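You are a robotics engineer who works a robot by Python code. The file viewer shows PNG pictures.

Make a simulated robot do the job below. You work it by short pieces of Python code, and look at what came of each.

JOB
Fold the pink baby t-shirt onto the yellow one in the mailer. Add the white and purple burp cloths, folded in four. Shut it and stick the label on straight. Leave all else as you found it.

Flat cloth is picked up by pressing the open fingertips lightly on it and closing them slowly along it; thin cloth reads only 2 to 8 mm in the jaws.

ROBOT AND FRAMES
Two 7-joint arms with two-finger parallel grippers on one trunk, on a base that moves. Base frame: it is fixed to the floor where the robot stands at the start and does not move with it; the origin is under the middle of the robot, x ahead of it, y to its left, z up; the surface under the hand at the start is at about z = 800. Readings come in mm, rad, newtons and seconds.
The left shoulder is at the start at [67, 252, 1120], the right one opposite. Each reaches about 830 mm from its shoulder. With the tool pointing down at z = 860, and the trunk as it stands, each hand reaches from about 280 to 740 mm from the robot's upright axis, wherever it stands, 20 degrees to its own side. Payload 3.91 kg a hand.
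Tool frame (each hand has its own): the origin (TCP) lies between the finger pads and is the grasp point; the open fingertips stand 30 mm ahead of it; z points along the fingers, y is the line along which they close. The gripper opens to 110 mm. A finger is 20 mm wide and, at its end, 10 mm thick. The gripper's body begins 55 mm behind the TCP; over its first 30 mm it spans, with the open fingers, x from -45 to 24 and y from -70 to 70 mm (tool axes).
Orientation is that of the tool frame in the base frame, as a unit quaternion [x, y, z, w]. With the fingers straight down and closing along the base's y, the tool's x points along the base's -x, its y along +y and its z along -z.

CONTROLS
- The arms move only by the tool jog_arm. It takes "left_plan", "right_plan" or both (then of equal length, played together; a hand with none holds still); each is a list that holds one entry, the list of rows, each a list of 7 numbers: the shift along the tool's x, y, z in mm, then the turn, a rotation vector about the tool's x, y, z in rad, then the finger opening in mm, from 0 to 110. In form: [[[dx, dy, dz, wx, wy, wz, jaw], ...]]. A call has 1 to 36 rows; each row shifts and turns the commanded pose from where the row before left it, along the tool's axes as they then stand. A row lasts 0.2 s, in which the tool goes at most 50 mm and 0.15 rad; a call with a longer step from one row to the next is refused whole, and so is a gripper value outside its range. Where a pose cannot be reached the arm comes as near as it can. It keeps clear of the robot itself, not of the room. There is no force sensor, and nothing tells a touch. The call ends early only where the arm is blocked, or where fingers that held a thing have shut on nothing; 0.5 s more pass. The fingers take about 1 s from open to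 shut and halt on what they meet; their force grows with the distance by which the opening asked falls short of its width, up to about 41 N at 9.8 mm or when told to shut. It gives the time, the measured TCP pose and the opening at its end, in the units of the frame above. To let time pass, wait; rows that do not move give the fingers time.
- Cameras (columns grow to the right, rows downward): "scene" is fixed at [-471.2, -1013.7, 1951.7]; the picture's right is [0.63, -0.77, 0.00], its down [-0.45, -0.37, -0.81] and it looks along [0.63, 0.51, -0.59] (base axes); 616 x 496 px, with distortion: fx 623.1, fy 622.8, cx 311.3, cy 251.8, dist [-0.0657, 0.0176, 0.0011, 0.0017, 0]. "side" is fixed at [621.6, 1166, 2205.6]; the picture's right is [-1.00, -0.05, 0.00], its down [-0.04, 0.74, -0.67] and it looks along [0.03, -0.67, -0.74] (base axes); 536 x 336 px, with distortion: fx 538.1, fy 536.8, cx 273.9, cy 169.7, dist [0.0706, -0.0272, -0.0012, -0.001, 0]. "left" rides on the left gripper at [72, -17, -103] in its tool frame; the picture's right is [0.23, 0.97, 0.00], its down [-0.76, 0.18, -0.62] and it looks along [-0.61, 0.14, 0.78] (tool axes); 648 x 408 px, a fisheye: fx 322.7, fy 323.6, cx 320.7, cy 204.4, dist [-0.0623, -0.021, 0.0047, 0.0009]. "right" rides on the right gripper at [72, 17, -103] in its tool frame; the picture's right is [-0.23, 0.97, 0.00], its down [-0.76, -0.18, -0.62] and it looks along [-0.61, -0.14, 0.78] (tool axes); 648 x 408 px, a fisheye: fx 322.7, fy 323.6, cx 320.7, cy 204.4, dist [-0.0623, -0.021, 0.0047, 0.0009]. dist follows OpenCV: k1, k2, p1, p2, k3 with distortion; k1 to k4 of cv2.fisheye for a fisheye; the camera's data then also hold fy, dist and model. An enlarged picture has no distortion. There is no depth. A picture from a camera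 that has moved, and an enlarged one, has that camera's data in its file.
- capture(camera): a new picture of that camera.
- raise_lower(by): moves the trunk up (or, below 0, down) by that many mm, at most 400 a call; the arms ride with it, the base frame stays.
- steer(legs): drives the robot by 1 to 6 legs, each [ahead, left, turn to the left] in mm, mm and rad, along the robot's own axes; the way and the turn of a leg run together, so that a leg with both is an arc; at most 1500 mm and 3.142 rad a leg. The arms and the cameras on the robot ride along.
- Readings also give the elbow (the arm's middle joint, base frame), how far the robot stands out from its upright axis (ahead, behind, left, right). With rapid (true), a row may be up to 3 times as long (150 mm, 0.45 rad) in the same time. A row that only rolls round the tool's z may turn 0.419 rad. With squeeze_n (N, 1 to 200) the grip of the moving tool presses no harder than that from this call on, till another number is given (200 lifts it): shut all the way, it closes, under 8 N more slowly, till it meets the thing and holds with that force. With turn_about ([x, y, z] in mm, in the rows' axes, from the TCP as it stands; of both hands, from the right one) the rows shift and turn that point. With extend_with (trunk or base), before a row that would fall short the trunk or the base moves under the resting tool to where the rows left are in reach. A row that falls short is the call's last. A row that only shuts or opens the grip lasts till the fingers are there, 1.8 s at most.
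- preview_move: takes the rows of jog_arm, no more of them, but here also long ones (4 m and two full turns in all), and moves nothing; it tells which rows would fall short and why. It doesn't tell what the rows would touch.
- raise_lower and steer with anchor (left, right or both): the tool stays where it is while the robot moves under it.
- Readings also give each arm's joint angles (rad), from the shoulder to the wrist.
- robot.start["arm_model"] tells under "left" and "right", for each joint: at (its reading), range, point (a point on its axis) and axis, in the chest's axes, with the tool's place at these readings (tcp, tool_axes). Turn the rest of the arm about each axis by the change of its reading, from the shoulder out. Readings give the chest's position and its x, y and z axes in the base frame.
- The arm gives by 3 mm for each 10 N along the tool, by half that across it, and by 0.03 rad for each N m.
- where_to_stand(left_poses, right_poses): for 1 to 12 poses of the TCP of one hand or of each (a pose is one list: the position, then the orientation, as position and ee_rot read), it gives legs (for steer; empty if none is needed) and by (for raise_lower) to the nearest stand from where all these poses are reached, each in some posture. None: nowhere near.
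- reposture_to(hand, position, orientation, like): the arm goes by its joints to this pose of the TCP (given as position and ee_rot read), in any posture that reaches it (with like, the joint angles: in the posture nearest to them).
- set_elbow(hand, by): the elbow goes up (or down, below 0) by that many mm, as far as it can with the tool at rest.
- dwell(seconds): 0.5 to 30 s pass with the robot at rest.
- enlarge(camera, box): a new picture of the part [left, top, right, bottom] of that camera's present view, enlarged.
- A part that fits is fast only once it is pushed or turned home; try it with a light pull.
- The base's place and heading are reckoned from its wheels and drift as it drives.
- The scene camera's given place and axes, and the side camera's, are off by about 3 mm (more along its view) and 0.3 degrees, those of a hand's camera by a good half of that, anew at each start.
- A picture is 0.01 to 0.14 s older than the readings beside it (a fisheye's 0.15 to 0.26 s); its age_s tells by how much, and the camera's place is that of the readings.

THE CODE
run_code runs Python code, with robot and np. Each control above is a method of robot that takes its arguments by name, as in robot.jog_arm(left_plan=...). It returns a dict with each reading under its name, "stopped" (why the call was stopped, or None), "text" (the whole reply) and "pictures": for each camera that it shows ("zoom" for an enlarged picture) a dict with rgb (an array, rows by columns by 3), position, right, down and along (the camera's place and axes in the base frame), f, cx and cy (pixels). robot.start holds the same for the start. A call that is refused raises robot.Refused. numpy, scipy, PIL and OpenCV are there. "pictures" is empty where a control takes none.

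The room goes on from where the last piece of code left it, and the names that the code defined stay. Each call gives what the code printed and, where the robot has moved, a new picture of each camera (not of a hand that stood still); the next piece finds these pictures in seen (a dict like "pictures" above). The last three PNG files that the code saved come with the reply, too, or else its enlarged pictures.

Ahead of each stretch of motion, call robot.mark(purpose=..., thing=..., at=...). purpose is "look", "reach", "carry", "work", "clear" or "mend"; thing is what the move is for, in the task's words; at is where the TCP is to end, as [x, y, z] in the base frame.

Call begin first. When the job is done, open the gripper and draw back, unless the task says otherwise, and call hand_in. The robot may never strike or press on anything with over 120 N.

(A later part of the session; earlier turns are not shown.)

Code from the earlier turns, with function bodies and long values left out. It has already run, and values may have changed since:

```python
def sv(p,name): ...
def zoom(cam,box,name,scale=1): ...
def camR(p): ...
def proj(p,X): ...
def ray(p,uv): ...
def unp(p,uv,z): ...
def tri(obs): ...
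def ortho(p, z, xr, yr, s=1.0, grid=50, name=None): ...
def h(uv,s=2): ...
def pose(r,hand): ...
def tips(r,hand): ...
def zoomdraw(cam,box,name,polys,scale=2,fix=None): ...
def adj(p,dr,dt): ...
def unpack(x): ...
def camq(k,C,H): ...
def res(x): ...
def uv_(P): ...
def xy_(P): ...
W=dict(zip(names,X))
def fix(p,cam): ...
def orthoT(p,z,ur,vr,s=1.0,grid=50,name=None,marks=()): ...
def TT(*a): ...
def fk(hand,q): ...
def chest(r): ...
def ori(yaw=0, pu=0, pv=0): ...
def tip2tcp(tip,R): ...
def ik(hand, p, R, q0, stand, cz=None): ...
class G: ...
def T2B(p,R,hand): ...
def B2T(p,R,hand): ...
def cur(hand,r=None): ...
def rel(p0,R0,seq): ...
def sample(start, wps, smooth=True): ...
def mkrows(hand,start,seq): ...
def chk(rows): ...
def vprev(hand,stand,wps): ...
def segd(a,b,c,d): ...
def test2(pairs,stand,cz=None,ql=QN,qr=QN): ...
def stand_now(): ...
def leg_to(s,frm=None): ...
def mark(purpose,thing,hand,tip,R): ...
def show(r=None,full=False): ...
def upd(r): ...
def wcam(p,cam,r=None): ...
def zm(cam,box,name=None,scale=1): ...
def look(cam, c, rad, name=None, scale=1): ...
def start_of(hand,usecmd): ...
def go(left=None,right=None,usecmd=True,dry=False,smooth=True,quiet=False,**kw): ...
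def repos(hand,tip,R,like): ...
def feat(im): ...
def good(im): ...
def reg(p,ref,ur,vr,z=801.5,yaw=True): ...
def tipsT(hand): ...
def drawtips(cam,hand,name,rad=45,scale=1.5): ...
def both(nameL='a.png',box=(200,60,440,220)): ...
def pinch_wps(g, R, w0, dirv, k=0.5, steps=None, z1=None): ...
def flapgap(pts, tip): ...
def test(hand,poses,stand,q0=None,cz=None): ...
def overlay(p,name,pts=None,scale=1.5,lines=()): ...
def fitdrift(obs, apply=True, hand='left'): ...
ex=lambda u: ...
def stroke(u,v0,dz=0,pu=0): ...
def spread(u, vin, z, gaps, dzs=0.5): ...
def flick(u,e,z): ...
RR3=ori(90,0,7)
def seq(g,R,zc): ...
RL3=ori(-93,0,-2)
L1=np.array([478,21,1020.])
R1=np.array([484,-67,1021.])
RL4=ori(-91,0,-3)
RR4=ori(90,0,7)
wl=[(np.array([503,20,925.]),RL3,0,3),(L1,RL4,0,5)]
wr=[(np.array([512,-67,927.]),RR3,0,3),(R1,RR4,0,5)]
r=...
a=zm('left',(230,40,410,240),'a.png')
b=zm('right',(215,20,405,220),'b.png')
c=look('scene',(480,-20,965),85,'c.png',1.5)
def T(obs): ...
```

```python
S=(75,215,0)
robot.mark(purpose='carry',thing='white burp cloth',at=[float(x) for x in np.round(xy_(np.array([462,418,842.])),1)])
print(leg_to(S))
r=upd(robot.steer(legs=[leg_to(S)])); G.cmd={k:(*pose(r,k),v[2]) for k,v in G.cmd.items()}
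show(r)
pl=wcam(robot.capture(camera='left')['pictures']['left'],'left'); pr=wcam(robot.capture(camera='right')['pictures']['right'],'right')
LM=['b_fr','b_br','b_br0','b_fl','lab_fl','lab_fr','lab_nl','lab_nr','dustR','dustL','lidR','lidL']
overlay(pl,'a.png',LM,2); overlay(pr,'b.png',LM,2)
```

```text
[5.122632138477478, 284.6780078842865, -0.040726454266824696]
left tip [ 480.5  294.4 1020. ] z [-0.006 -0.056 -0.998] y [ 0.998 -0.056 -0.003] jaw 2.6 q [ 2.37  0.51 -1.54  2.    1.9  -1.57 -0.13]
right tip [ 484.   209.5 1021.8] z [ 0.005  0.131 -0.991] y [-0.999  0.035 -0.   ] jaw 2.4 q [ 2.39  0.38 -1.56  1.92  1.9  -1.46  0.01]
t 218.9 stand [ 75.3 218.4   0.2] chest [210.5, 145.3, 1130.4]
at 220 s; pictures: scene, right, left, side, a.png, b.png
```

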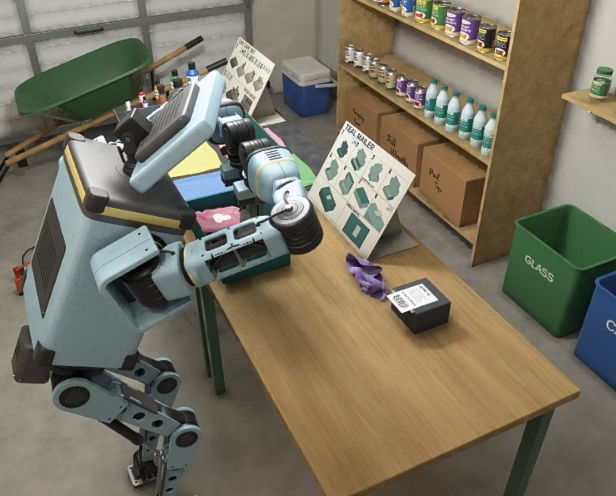

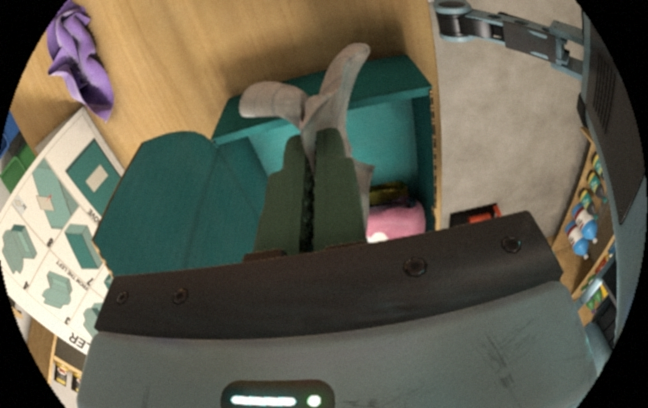

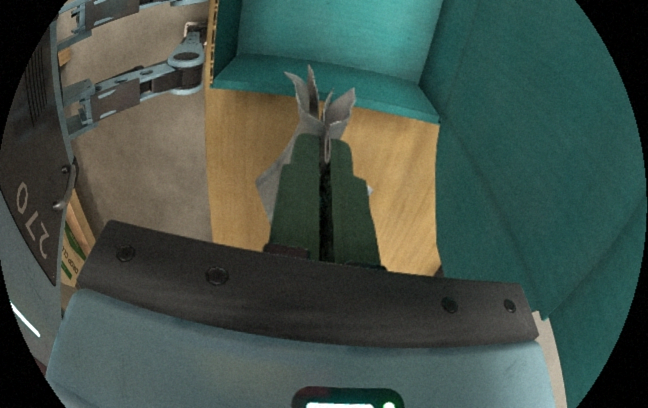

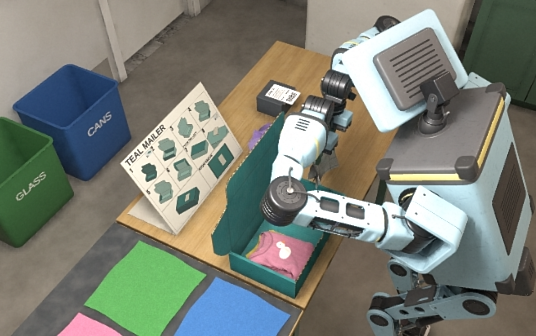

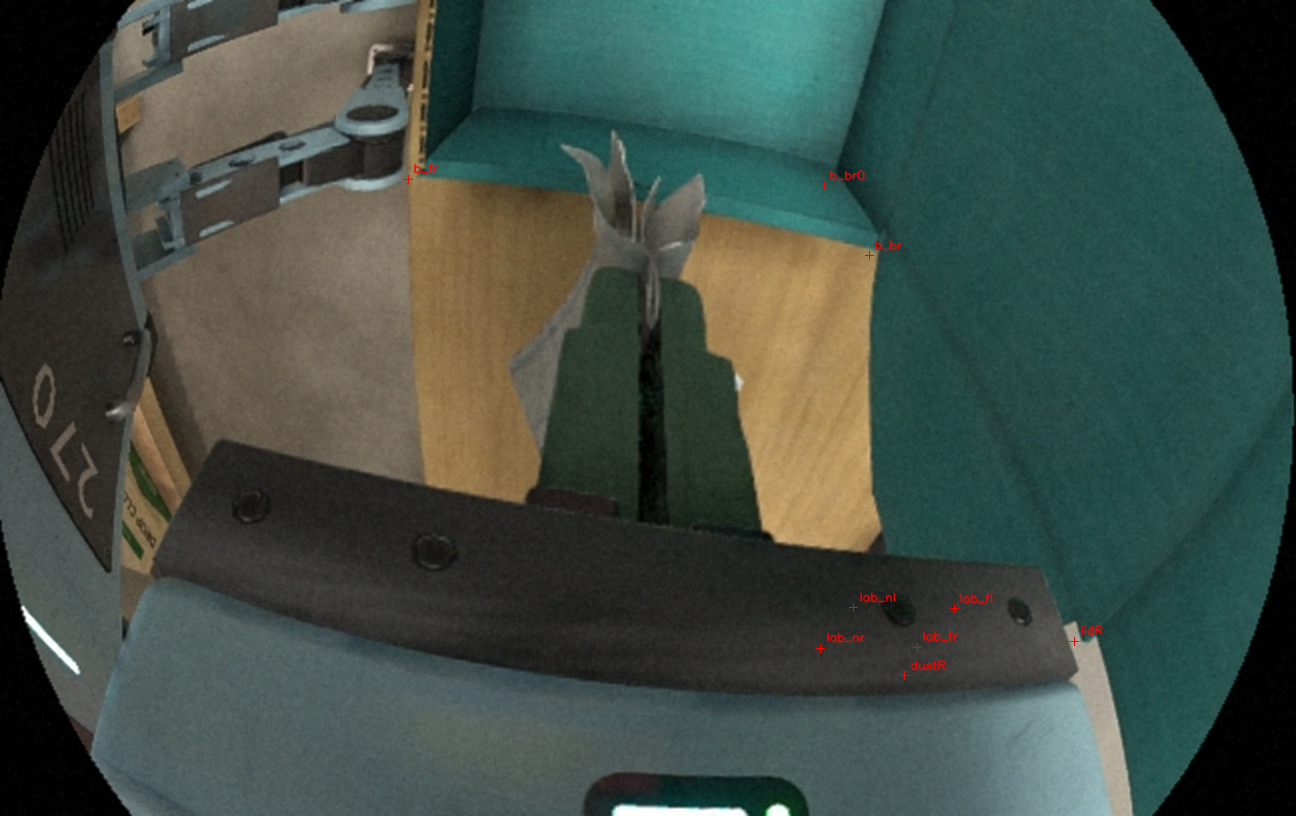

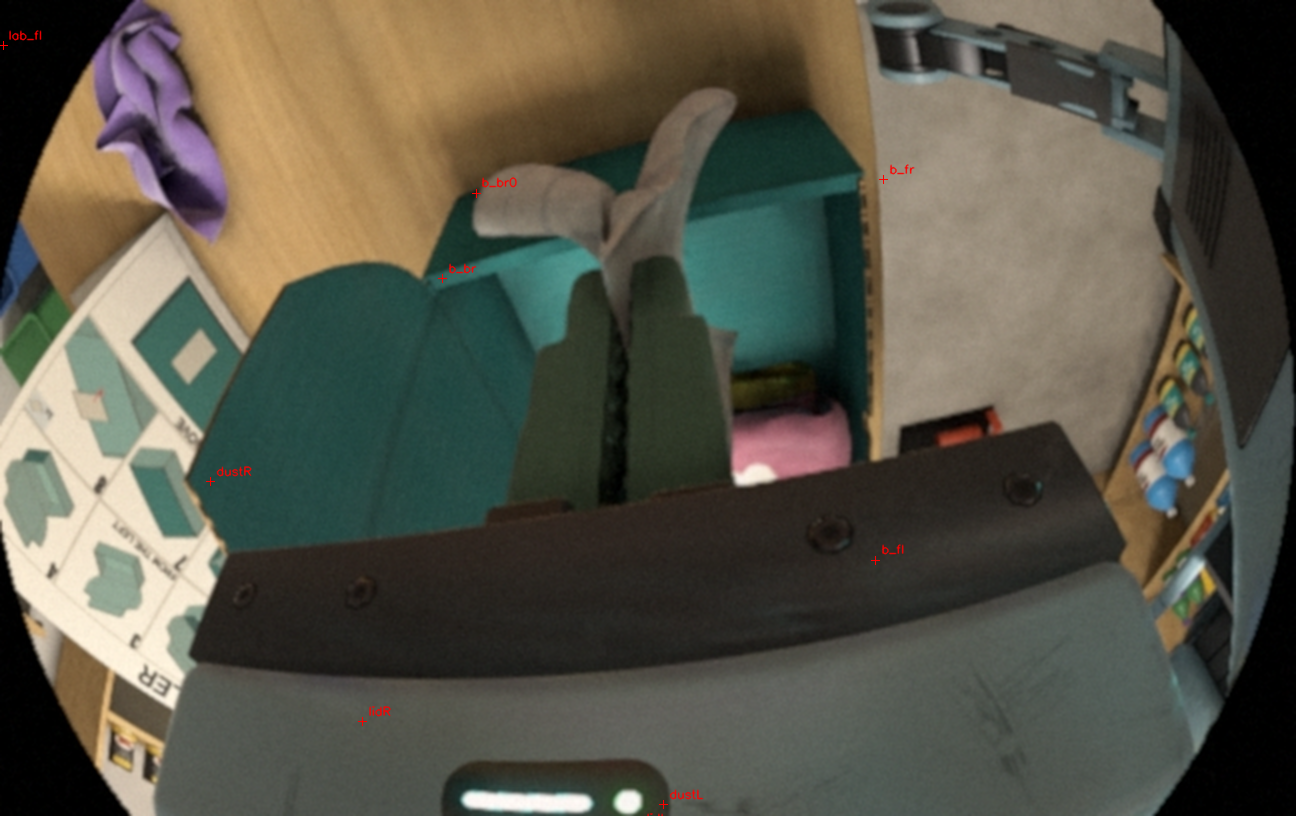

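```python
fitdrift([(pl,'b_fr',(417,176),2),(pl,'b_br',(877,249),2),(pl,'lidR',(1086,641),2)])
show()
pr=wcam(robot.capture(camera='right')['pictures']['right'],'right')
for n,px in [('b_fr',(863,173)),('b_br',(424,275))]:
    print(n,uv_(unp(pr,h(px),W[n][2]))[0].round(1),uv_(W[n]).round(1))
def pair(u,z,t,vl=417,vr=330):
    return (np.array([u,vl,z],float),ori(-91,t,-3)),(np.array([u+7,vr,z+2.],float),ori(90,t,7))
path=[(500,1018,10,5),(528,940,23,4),(530,903,24,2),(497,878,16,3),(473,838,6,3),(459,812,0,3)]
wl=[];wr=[]
for i,(u,z,t,n) in enumerate(path):
    (tl,Rl),(tr,Rr)=pair(u,z,t); wl.append((tl,Rl,0,n)); wr.append((tr,Rr,0,n))
r=go(left=wl,right=wr,dry=True)
for (t,R,_,_) in wl:
    print(t,[ (t+R@np.array([x,y,-s])).round(0) for x,y,s in [(24,70,85),(24,70,115),(24,-70,85),(24,-70,115)]])
```

```text
corr [-5.95 -2.6  -0.29 -2.33] res [-1.1  0.   0.   1.6  0.8 -1.6 -0.1]
D [ 5.622  -0.337  -0.0037]
left tip [ 477.2  292.2 1020. ] z [-0.007 -0.056 -0.998] y [ 0.998 -0.06  -0.003] jaw 2.6 q [ 2.37  0.51 -1.54  2.    1.9  -1.57 -0.13]
right tip [ 480.3  207.2 1021.8] z [ 0.005  0.131 -0.991] y [-0.999  0.039 -0.   ] jaw 2.4 q [ 2.39  0.38 -1.56  1.92  1.9  -1.46  0.01]
t 218.9 stand [ 71.6 218.   -0.1] chest [210.5, 145.3, 1130.4]
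b_fr [385.  257.4 890.5] [378.6 264.5 890.5]
b_br [597.2 254.8 889.9] [592.9 263.  889.9]
left 20 rows, max step (np.float64(37.9), np.float64(0.058))
right 20 rows, max step (np.float64(37.5), np.float64(0.058))
every row is in reach
[ 500.  417. 1018.] [array([ 555.,  445., 1113.]), array([ 549.,  446., 1142.]), array([ 417.,  446., 1088.]), array([ 412.,  447., 1118.])]
[528. 417. 940.] [array([ 560.,  445., 1044.]), array([ 548.,  447., 1072.]), array([431., 445., 990.]), array([ 419.,  446., 1017.])]
[530. 417. 903.] [array([ 560.,  445., 1008.]), array([ 548.,  447., 1035.]), array([432., 445., 951.]), array([420., 446., 978.])]
[497. 417. 878.] [array([541., 445., 978.]), array([ 533.,  447., 1007.]), array([407., 445., 939.]), array([398., 447., 968.])]
[473. 417. 838.] [array([534., 445., 929.]), array([531., 446., 958.]), array([395., 446., 914.]), array([392., 448., 944.])]
[459. 417. 812.] [array([529., 444., 896.]), array([529., 446., 926.]), array([389., 447., 896.]), array([389., 448., 926.])]
at 220 s; pictures: scene, side
```

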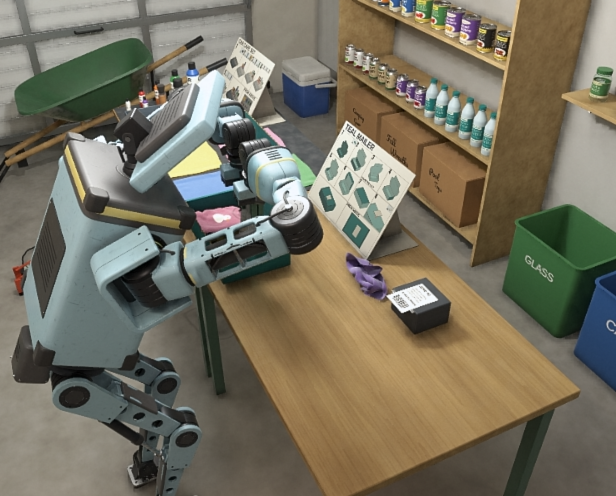

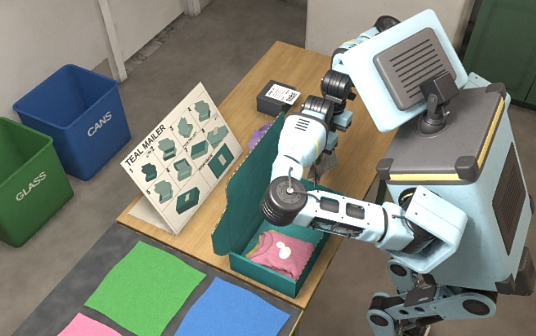

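```python
def pair(u,z,t,vl=410,vr=323):
    return (np.array([u,vl,z],float),ori(-91,t,-3)),(np.array([u+7,vr,z+2.],float),ori(90,t,7))
wl=[];wr=[]
for i,(u,z,t,n) in enumerate(path):
    (tl,Rl),(tr,Rr)=pair(u,z,t); wl.append((tl,Rl,0,n)); wr.append((tr,Rr,0,n))
mark('carry','white burp cloth','left',wl[-1][0],wl[-1][1])
r=go(left=wl[:4],right=wr[:4])
both('a.png',(170,0,470,260))
look('side',(490,370,850),150,'b.png',1.5)
```

```text
left tip [497.3 410.  878.7] z [ 0.277 -0.053 -0.96 ] y [ 0.961 -0.005  0.277] jaw 2.6 q [ 2.14  0.92 -1.76  2.35  1.24 -1.36 -0.11]
right tip [503.1 324.7 880.2] z [ 0.279  0.123 -0.952] y [-0.96   0.032 -0.277] jaw 2.4 q [ 2.26 -0.02 -1.84  1.78  1.4  -1.21  0.3 ]
t 223.2 stand [ 71.6 218.1  -0.1] chest [211.0, 145.0, 1128.0]
left meas-cmd [0.3 0.1 0.7] [-0.002 -0.001 -0.003]
right meas-cmd [-1.   1.6  0.2] [ 0.006 -0.004  0.003]
at 223 s; pictures: scene, right, left, side, a.png, b.png
```

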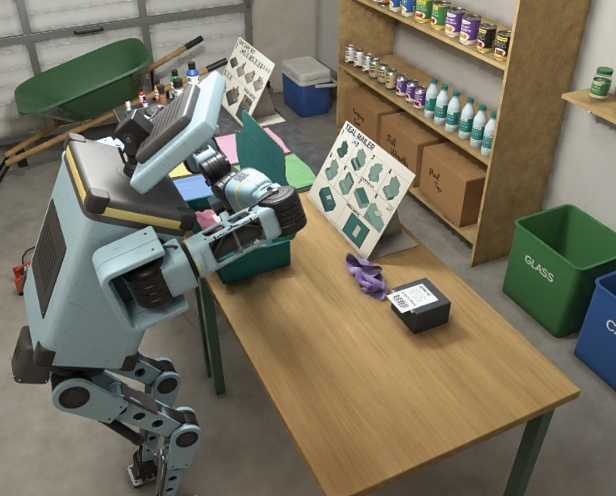

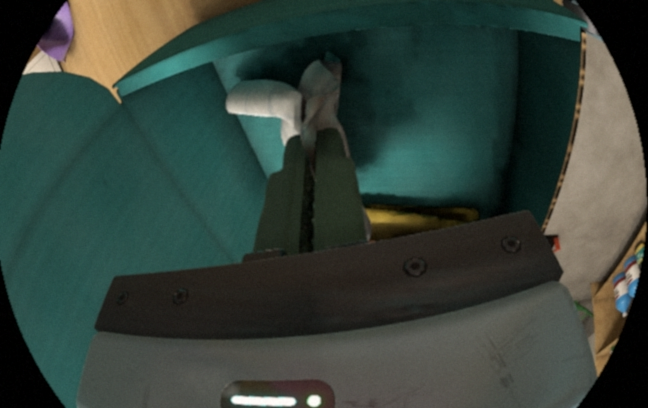

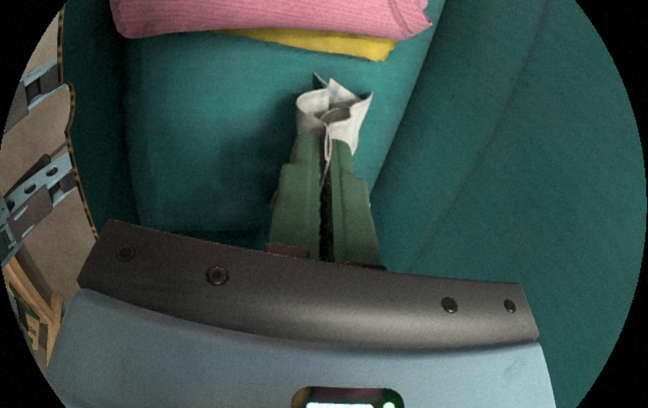

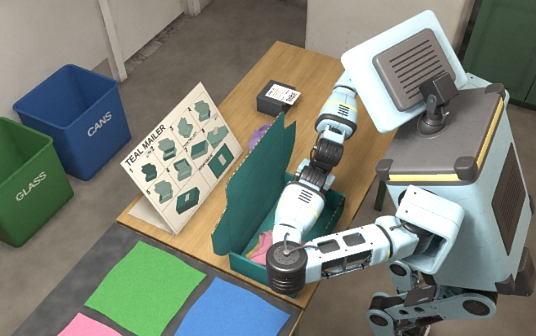

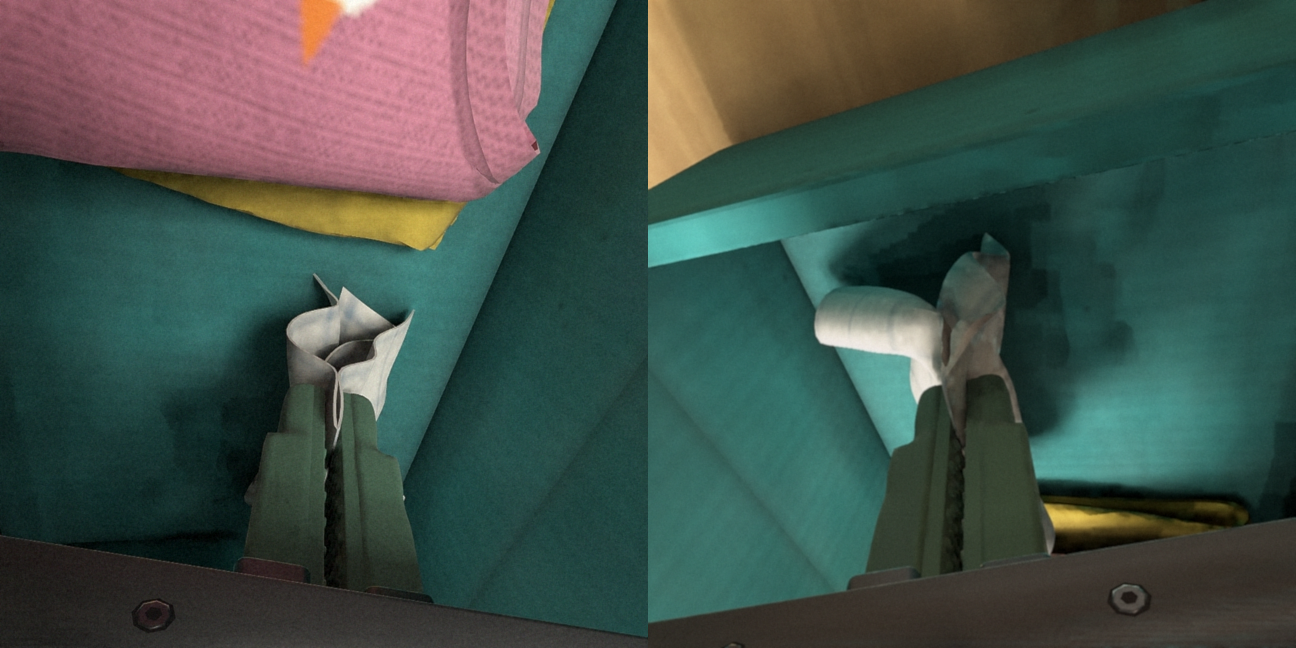

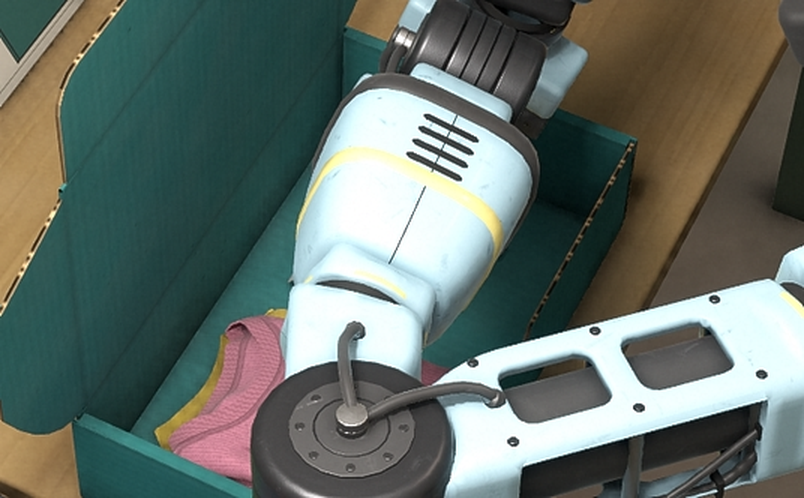

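```python
a=zm('left',(275,55,395,175),'a.png',1.4); b=zm('right',(215,35,365,185),'b.png',1.4)
for n,p,px in [('spike',a,(0,0))]: pass
```

```text
at 223 s; pictures: a.png, b.png
```

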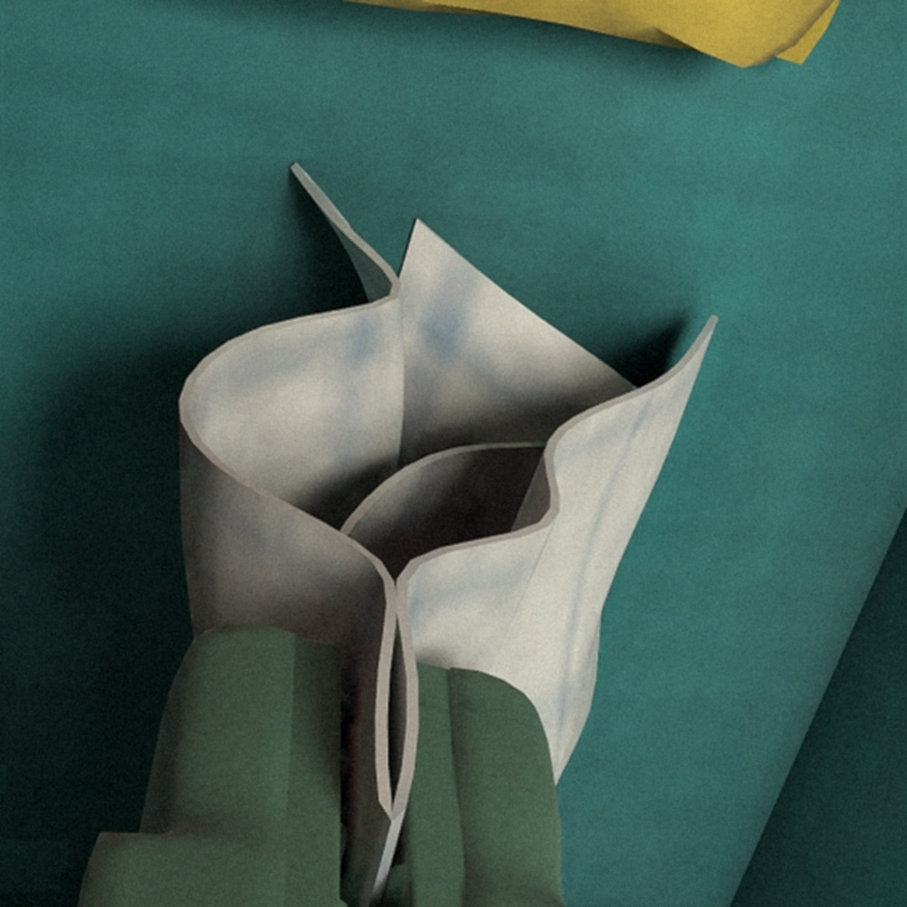

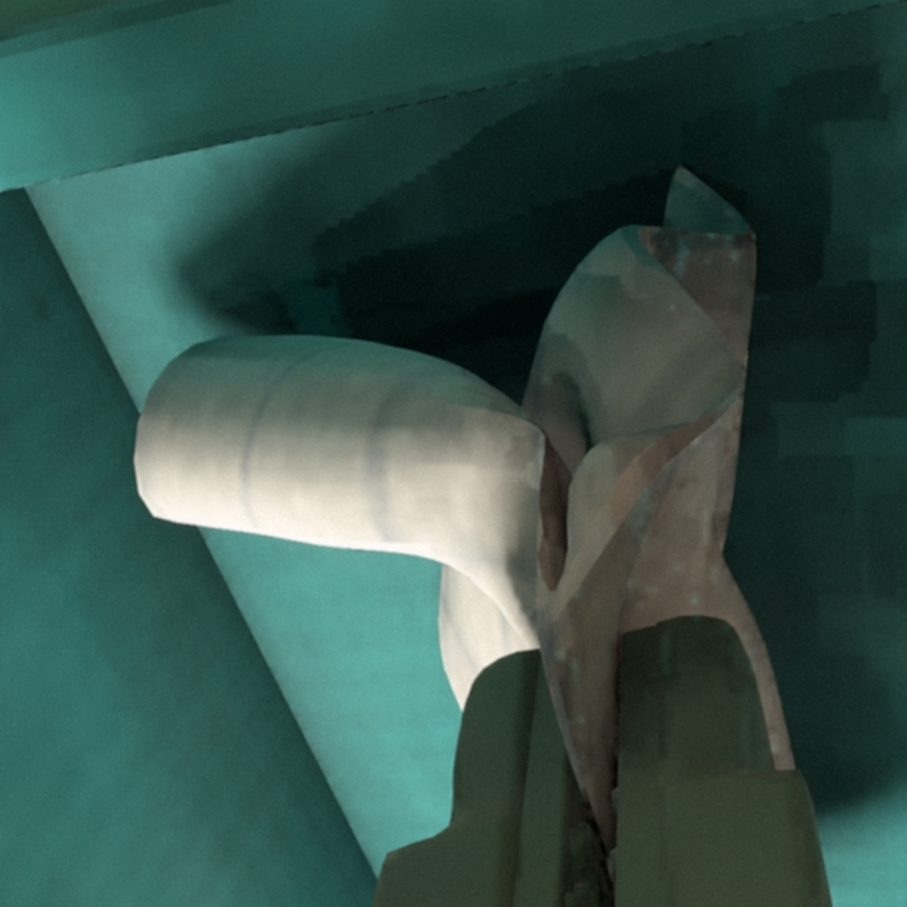

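```python
for n,p,px,z in [('outer near',a,(295,165),803),('inner near',a,(418,220),803),('outer far',a,(715,317),805),('fold near',b,(680,168),803),('fold far',b,(138,460),835),('wall foot',a,(735,905),802),('wall foot r',b,(25,187),802),('yellow',a,(745,66),806)]:
    print(n,uv_(unp(p,h(px,1.4),z))[0].round(0))
```

```text
outer near [511. 426. 803.]
inner near [524. 422. 803.]
outer far [557. 417. 805.]
fold near [511. 304. 803.]
fold far [576. 314. 835.]
wall foot [591. 339. 802.]
wall foot r [599. 292. 802.]
yellow [551. 441. 806.]
at 223 s; pictures: none, as the robot has not moved
```

```python
path2=[(468,872,13,2),(442,860,9,2),(426,835,3,2),(419,813,0,3)]
wl=[];wr=[]
for i,(u,z,t,n) in enumerate(path2):
    (tl,Rl),(tr,Rr)=pair(u,z,t); wl.append((tl,Rl,0,n)); wr.append((tr,Rr,0,n))
r=go(left=wl,right=wr,dry=True)
if 'every row' in r['text']:
    mark('carry','white burp cloth','left',wl[-1][0],wl[-1][1])
    r=go(left=wl,right=wr)
    a=zm('left',(250,20,560,260),'a.png',1.4); b=zm('right',(90,20,400,260),'b.png',1.4)
```

```text
left 9 rows, max step (np.float64(14.4), np.float64(0.052))
right 9 rows, max step (np.float64(14.4), np.float64(0.052))
every row is in reach
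left tip [418.7 409.9 813.7] z [ 0.002 -0.052 -0.999] y [ 1.    -0.018  0.003] jaw 2.6 q [ 1.99  0.92 -1.83  2.37  1.31 -1.33 -0.11]
right tip [425.2 324.6 817. ] z [ 0.004  0.132 -0.991] y [-1.    -0.001 -0.004] jaw 2.4 q [ 2.1  -0.03 -1.87  1.81  1.5  -1.14  0.27]
t 225.5 stand [ 71.6 218.1  -0.1] chest [210.0, 145.1, 1130.7]
left meas-cmd [-0.4 -0.1  0.7] [ 0.001 -0.002 -0.   ]
right meas-cmd [-0.9  1.3  1.9] [ 0.011 -0.004  0.001]
at 225 s; pictures: scene, right, left, side, a.png, b.png
```

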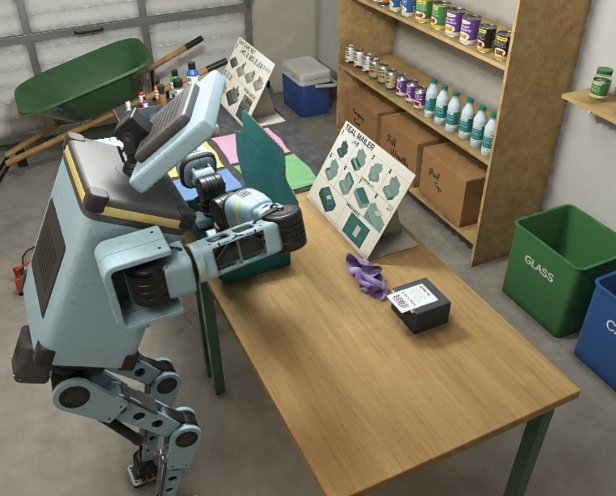

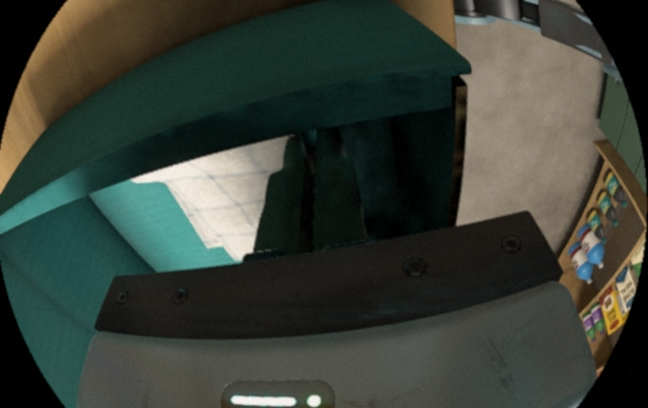

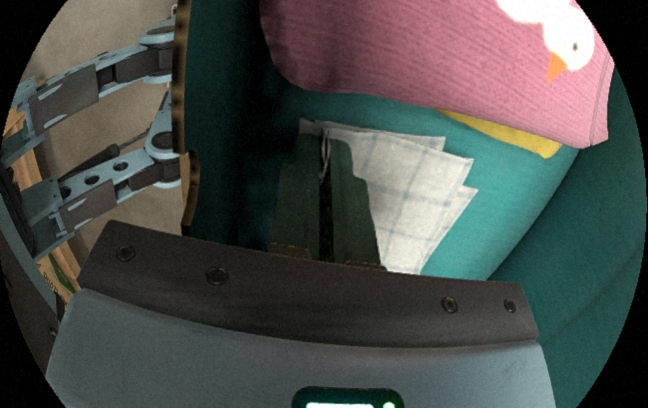

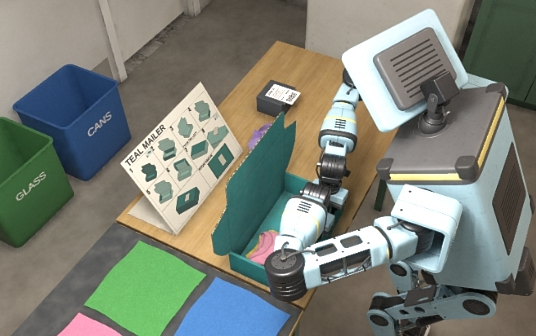

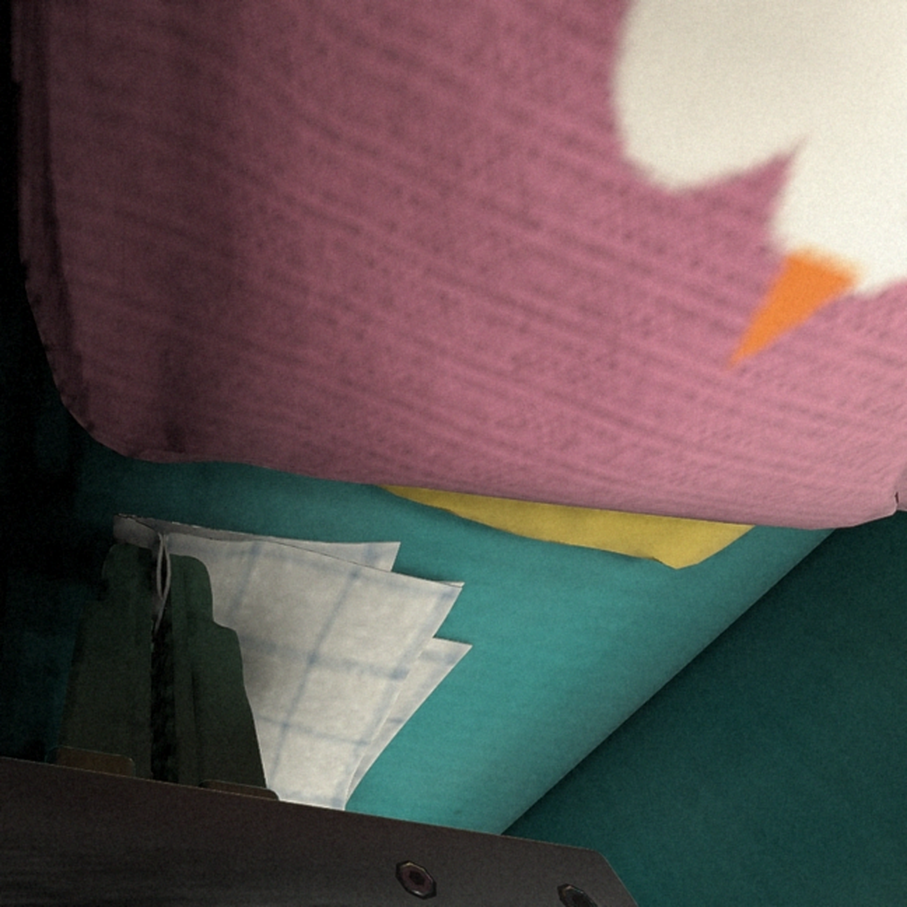

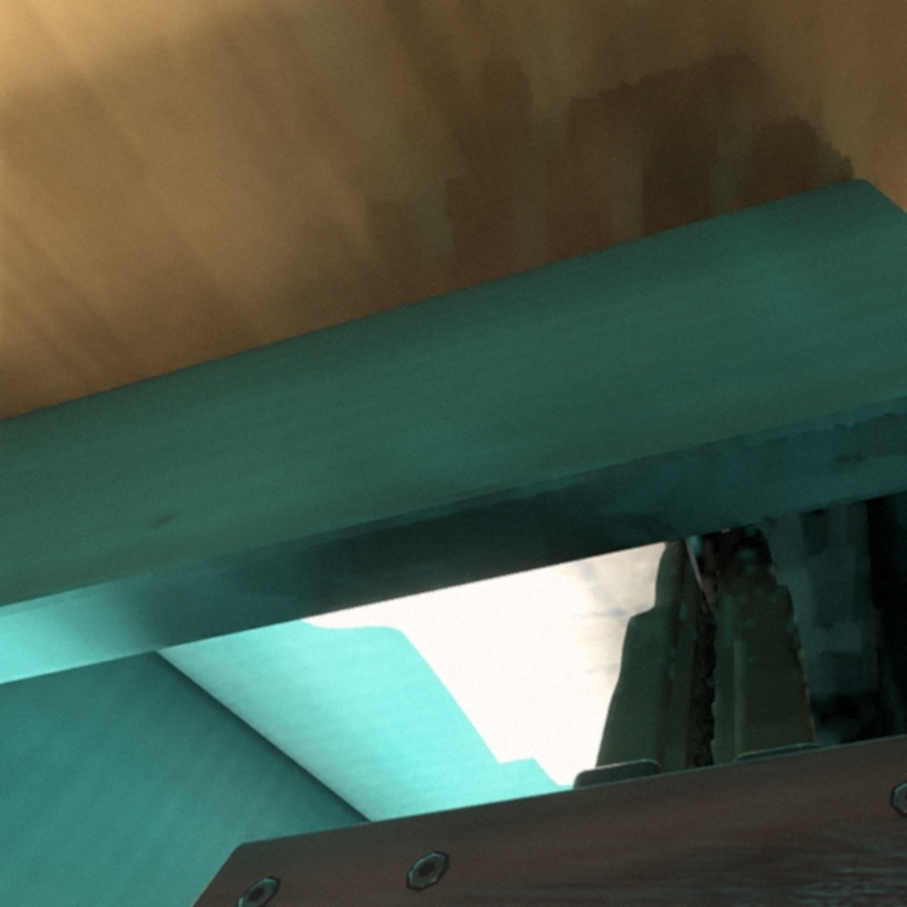

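```python
wl=[];wr=[]
for (u,z,t,j,n) in [(419,813,0,20,2),(419,813,0,22,1),(418,830,0,22,2),(422,860,0,22,2),(440,930,0,30,3)]:
    (tl,Rl),(tr,Rr)=pair(u,z,t); wl.append((tl,Rl,j,n)); wr.append((tr,Rr,j,n))
mark('clear','white burp cloth','left',wl[-1][0],wl[-1][1])
r=go(left=wl,right=wr)
a=look('left',(460,370,803),85,'a.png',1.4); b=look('right',(460,370,803),85,'b.png',1.4)
```

```text
left tip [439.4 410.3 930.1] z [-0.001 -0.049 -0.999] y [ 1.   -0.02 -0.  ] jaw 30.2 q [ 2.22  0.93 -1.65  2.34  1.69 -1.49 -0.18]
right tip [446.6 322.6 931.9] z [-0.001  0.126 -0.992] y [-1.    -0.     0.001] jaw 30.0 q [ 2.26  0.02 -1.67  1.78  1.73 -1.32  0.16]
t 228.4 stand [ 71.6 218.1  -0.1] chest [210.2, 145.2, 1131.0]
left meas-cmd [-0.6  0.2  0.1] [ 0.003  0.001 -0.002]
right meas-cmd [-0.4 -0.5 -0.1] [0.004 0.001 0.   ]
at 228 s; pictures: scene, right, left, side, a.png, b.png
```

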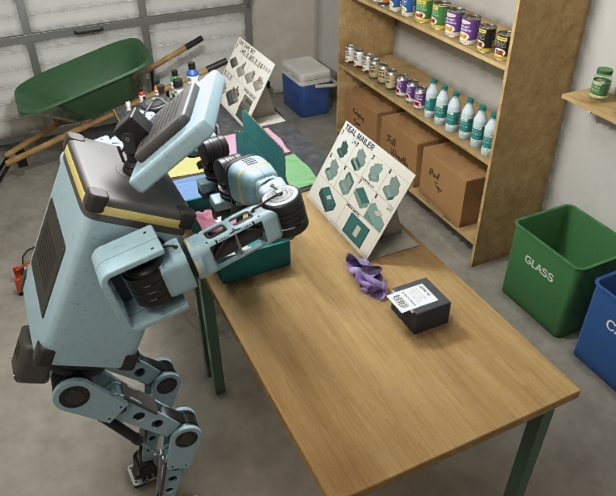

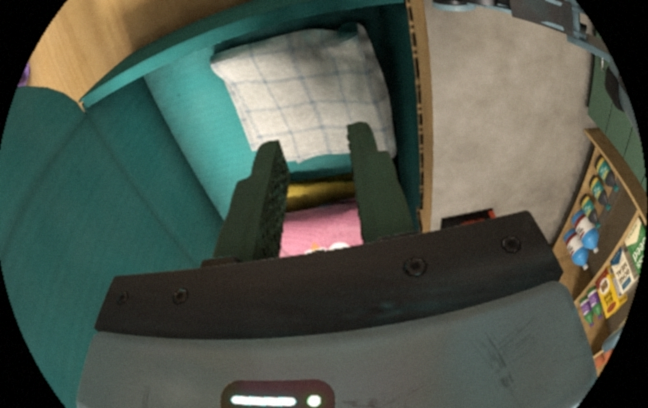

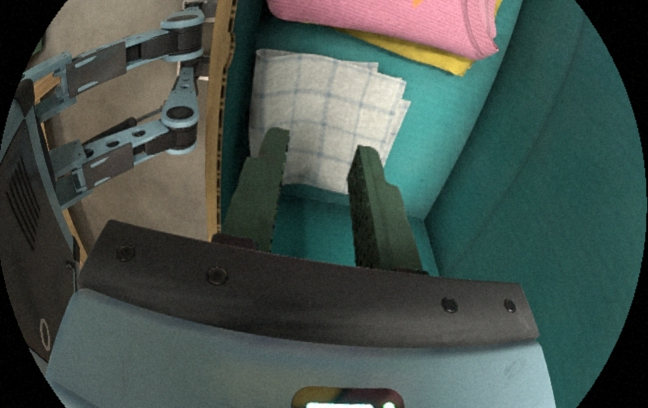

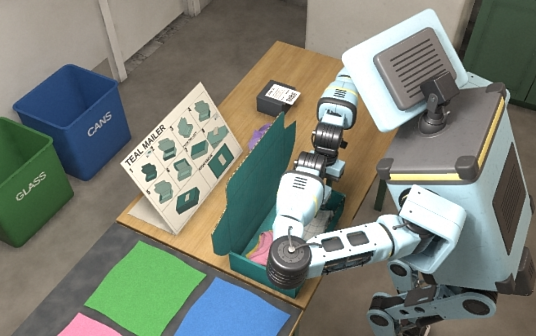

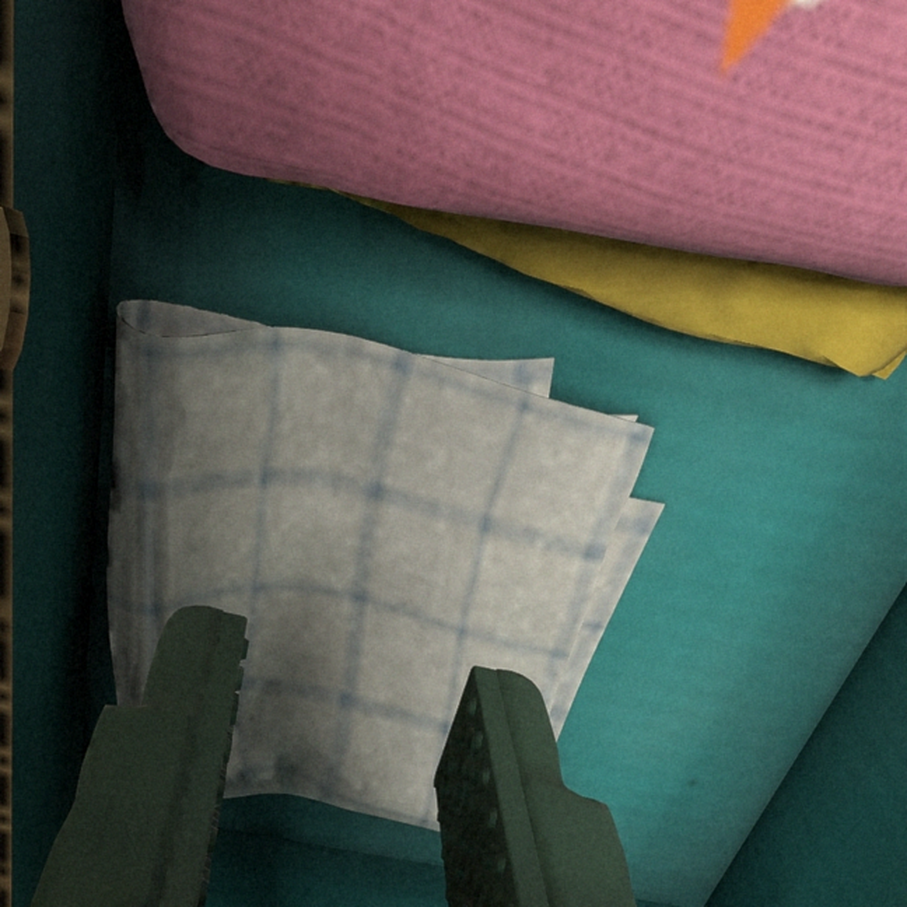

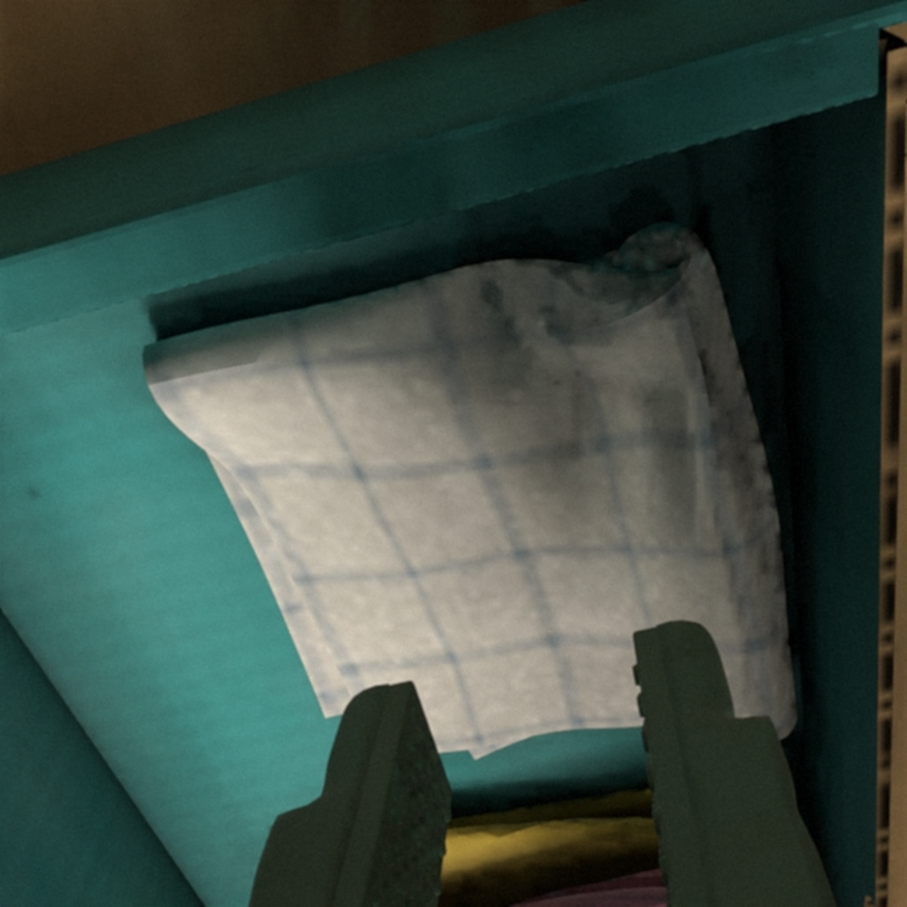

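```python
for n,px in [('c1',(553,358)),('c2',(653,428)),('c2b',(637,416)),('c3',(663,504)),('fold l',(120,303))]:
    print(n,uv_(unp(a,h(px,1.4),804))[0].round(0))
for n,px in [('fold far r',(148,370)),('fold near r',(690,230))]:
    print(n,uv_(unp(b,h(px,1.4),812))[0].round(0))
ps=look('scene',(745,95,815),105,'a.png',1.7)
pd_=look('side',(745,95,815),105,'b.png',1.7)
orthoT(ps,805,(640,860),(-20,220),4,20,'c.png');
```

```text
c1 [483. 430. 804.]
c2 [511. 421. 804.]
c2b [506. 422. 804.]
c3 [521. 404. 804.]
fold l [385. 421. 804.]
fold far r [526. 296. 812.]
fold near r [406. 297. 812.]
at 228 s; pictures: a.png, b.png, c.png
```

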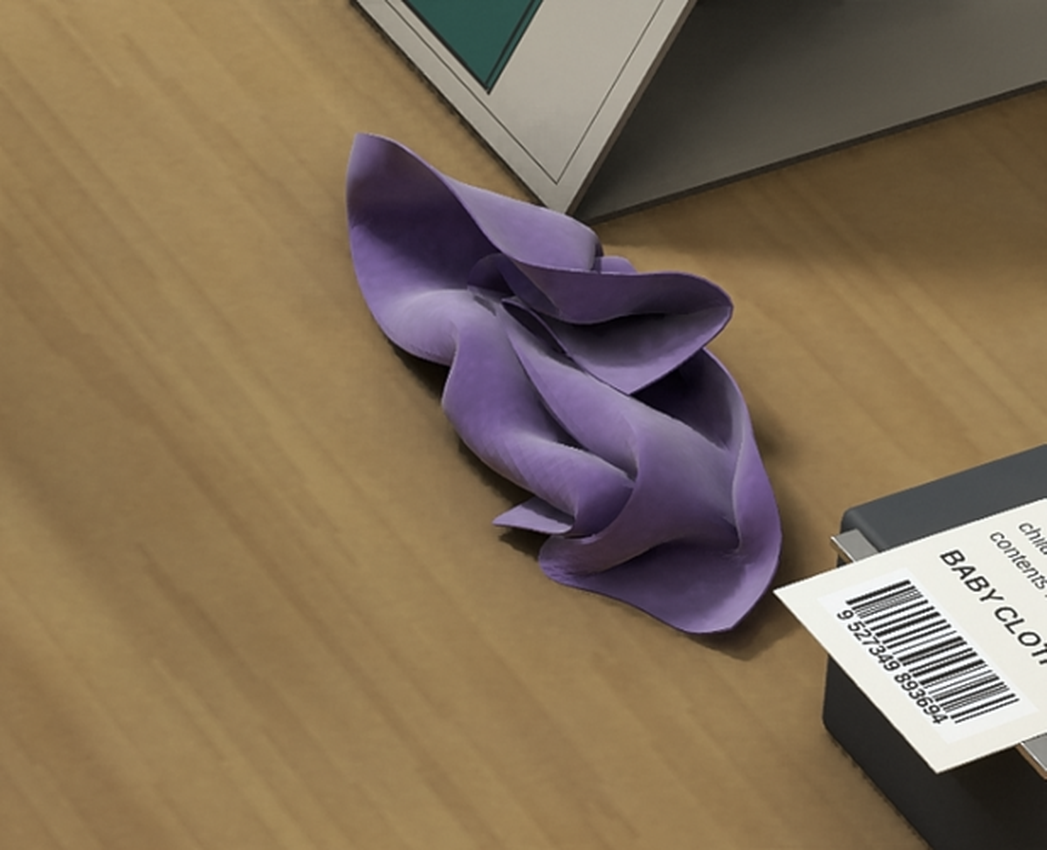

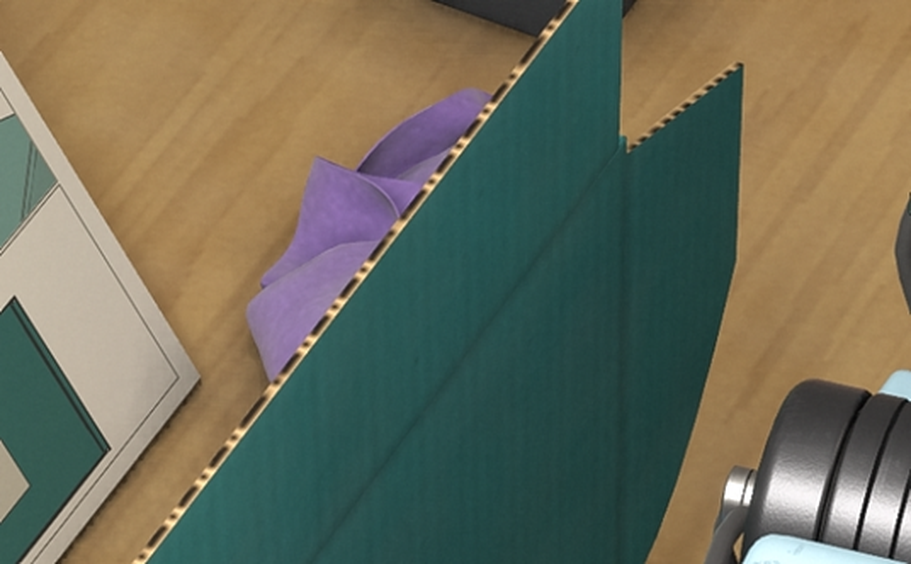

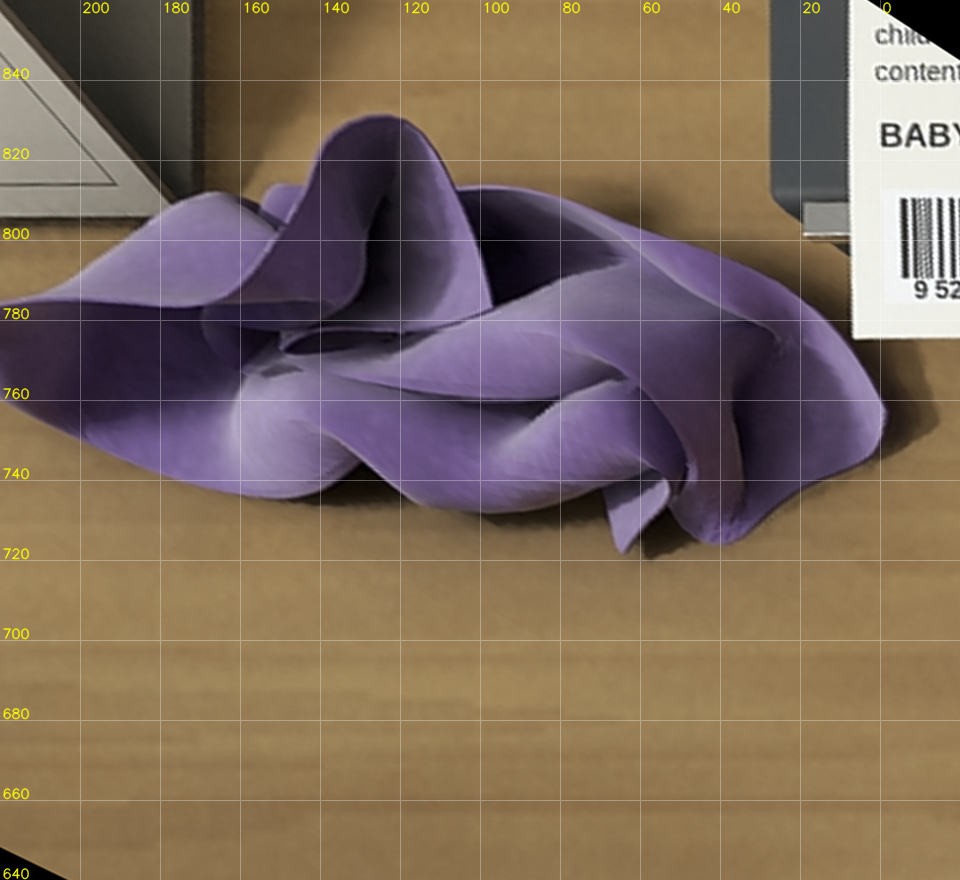

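```python
p1=look('scene',(745,50,812),50,'a.png',1.7)
p2=look('scene',(760,125,820),55,'b.png',1.7)
try:
    p3=zm('right',(0,0,120,120),'c.png',1.3)
except Exception as e: print(e)
```

```text
at 228 s; pictures: a.png, b.png, c.png
```

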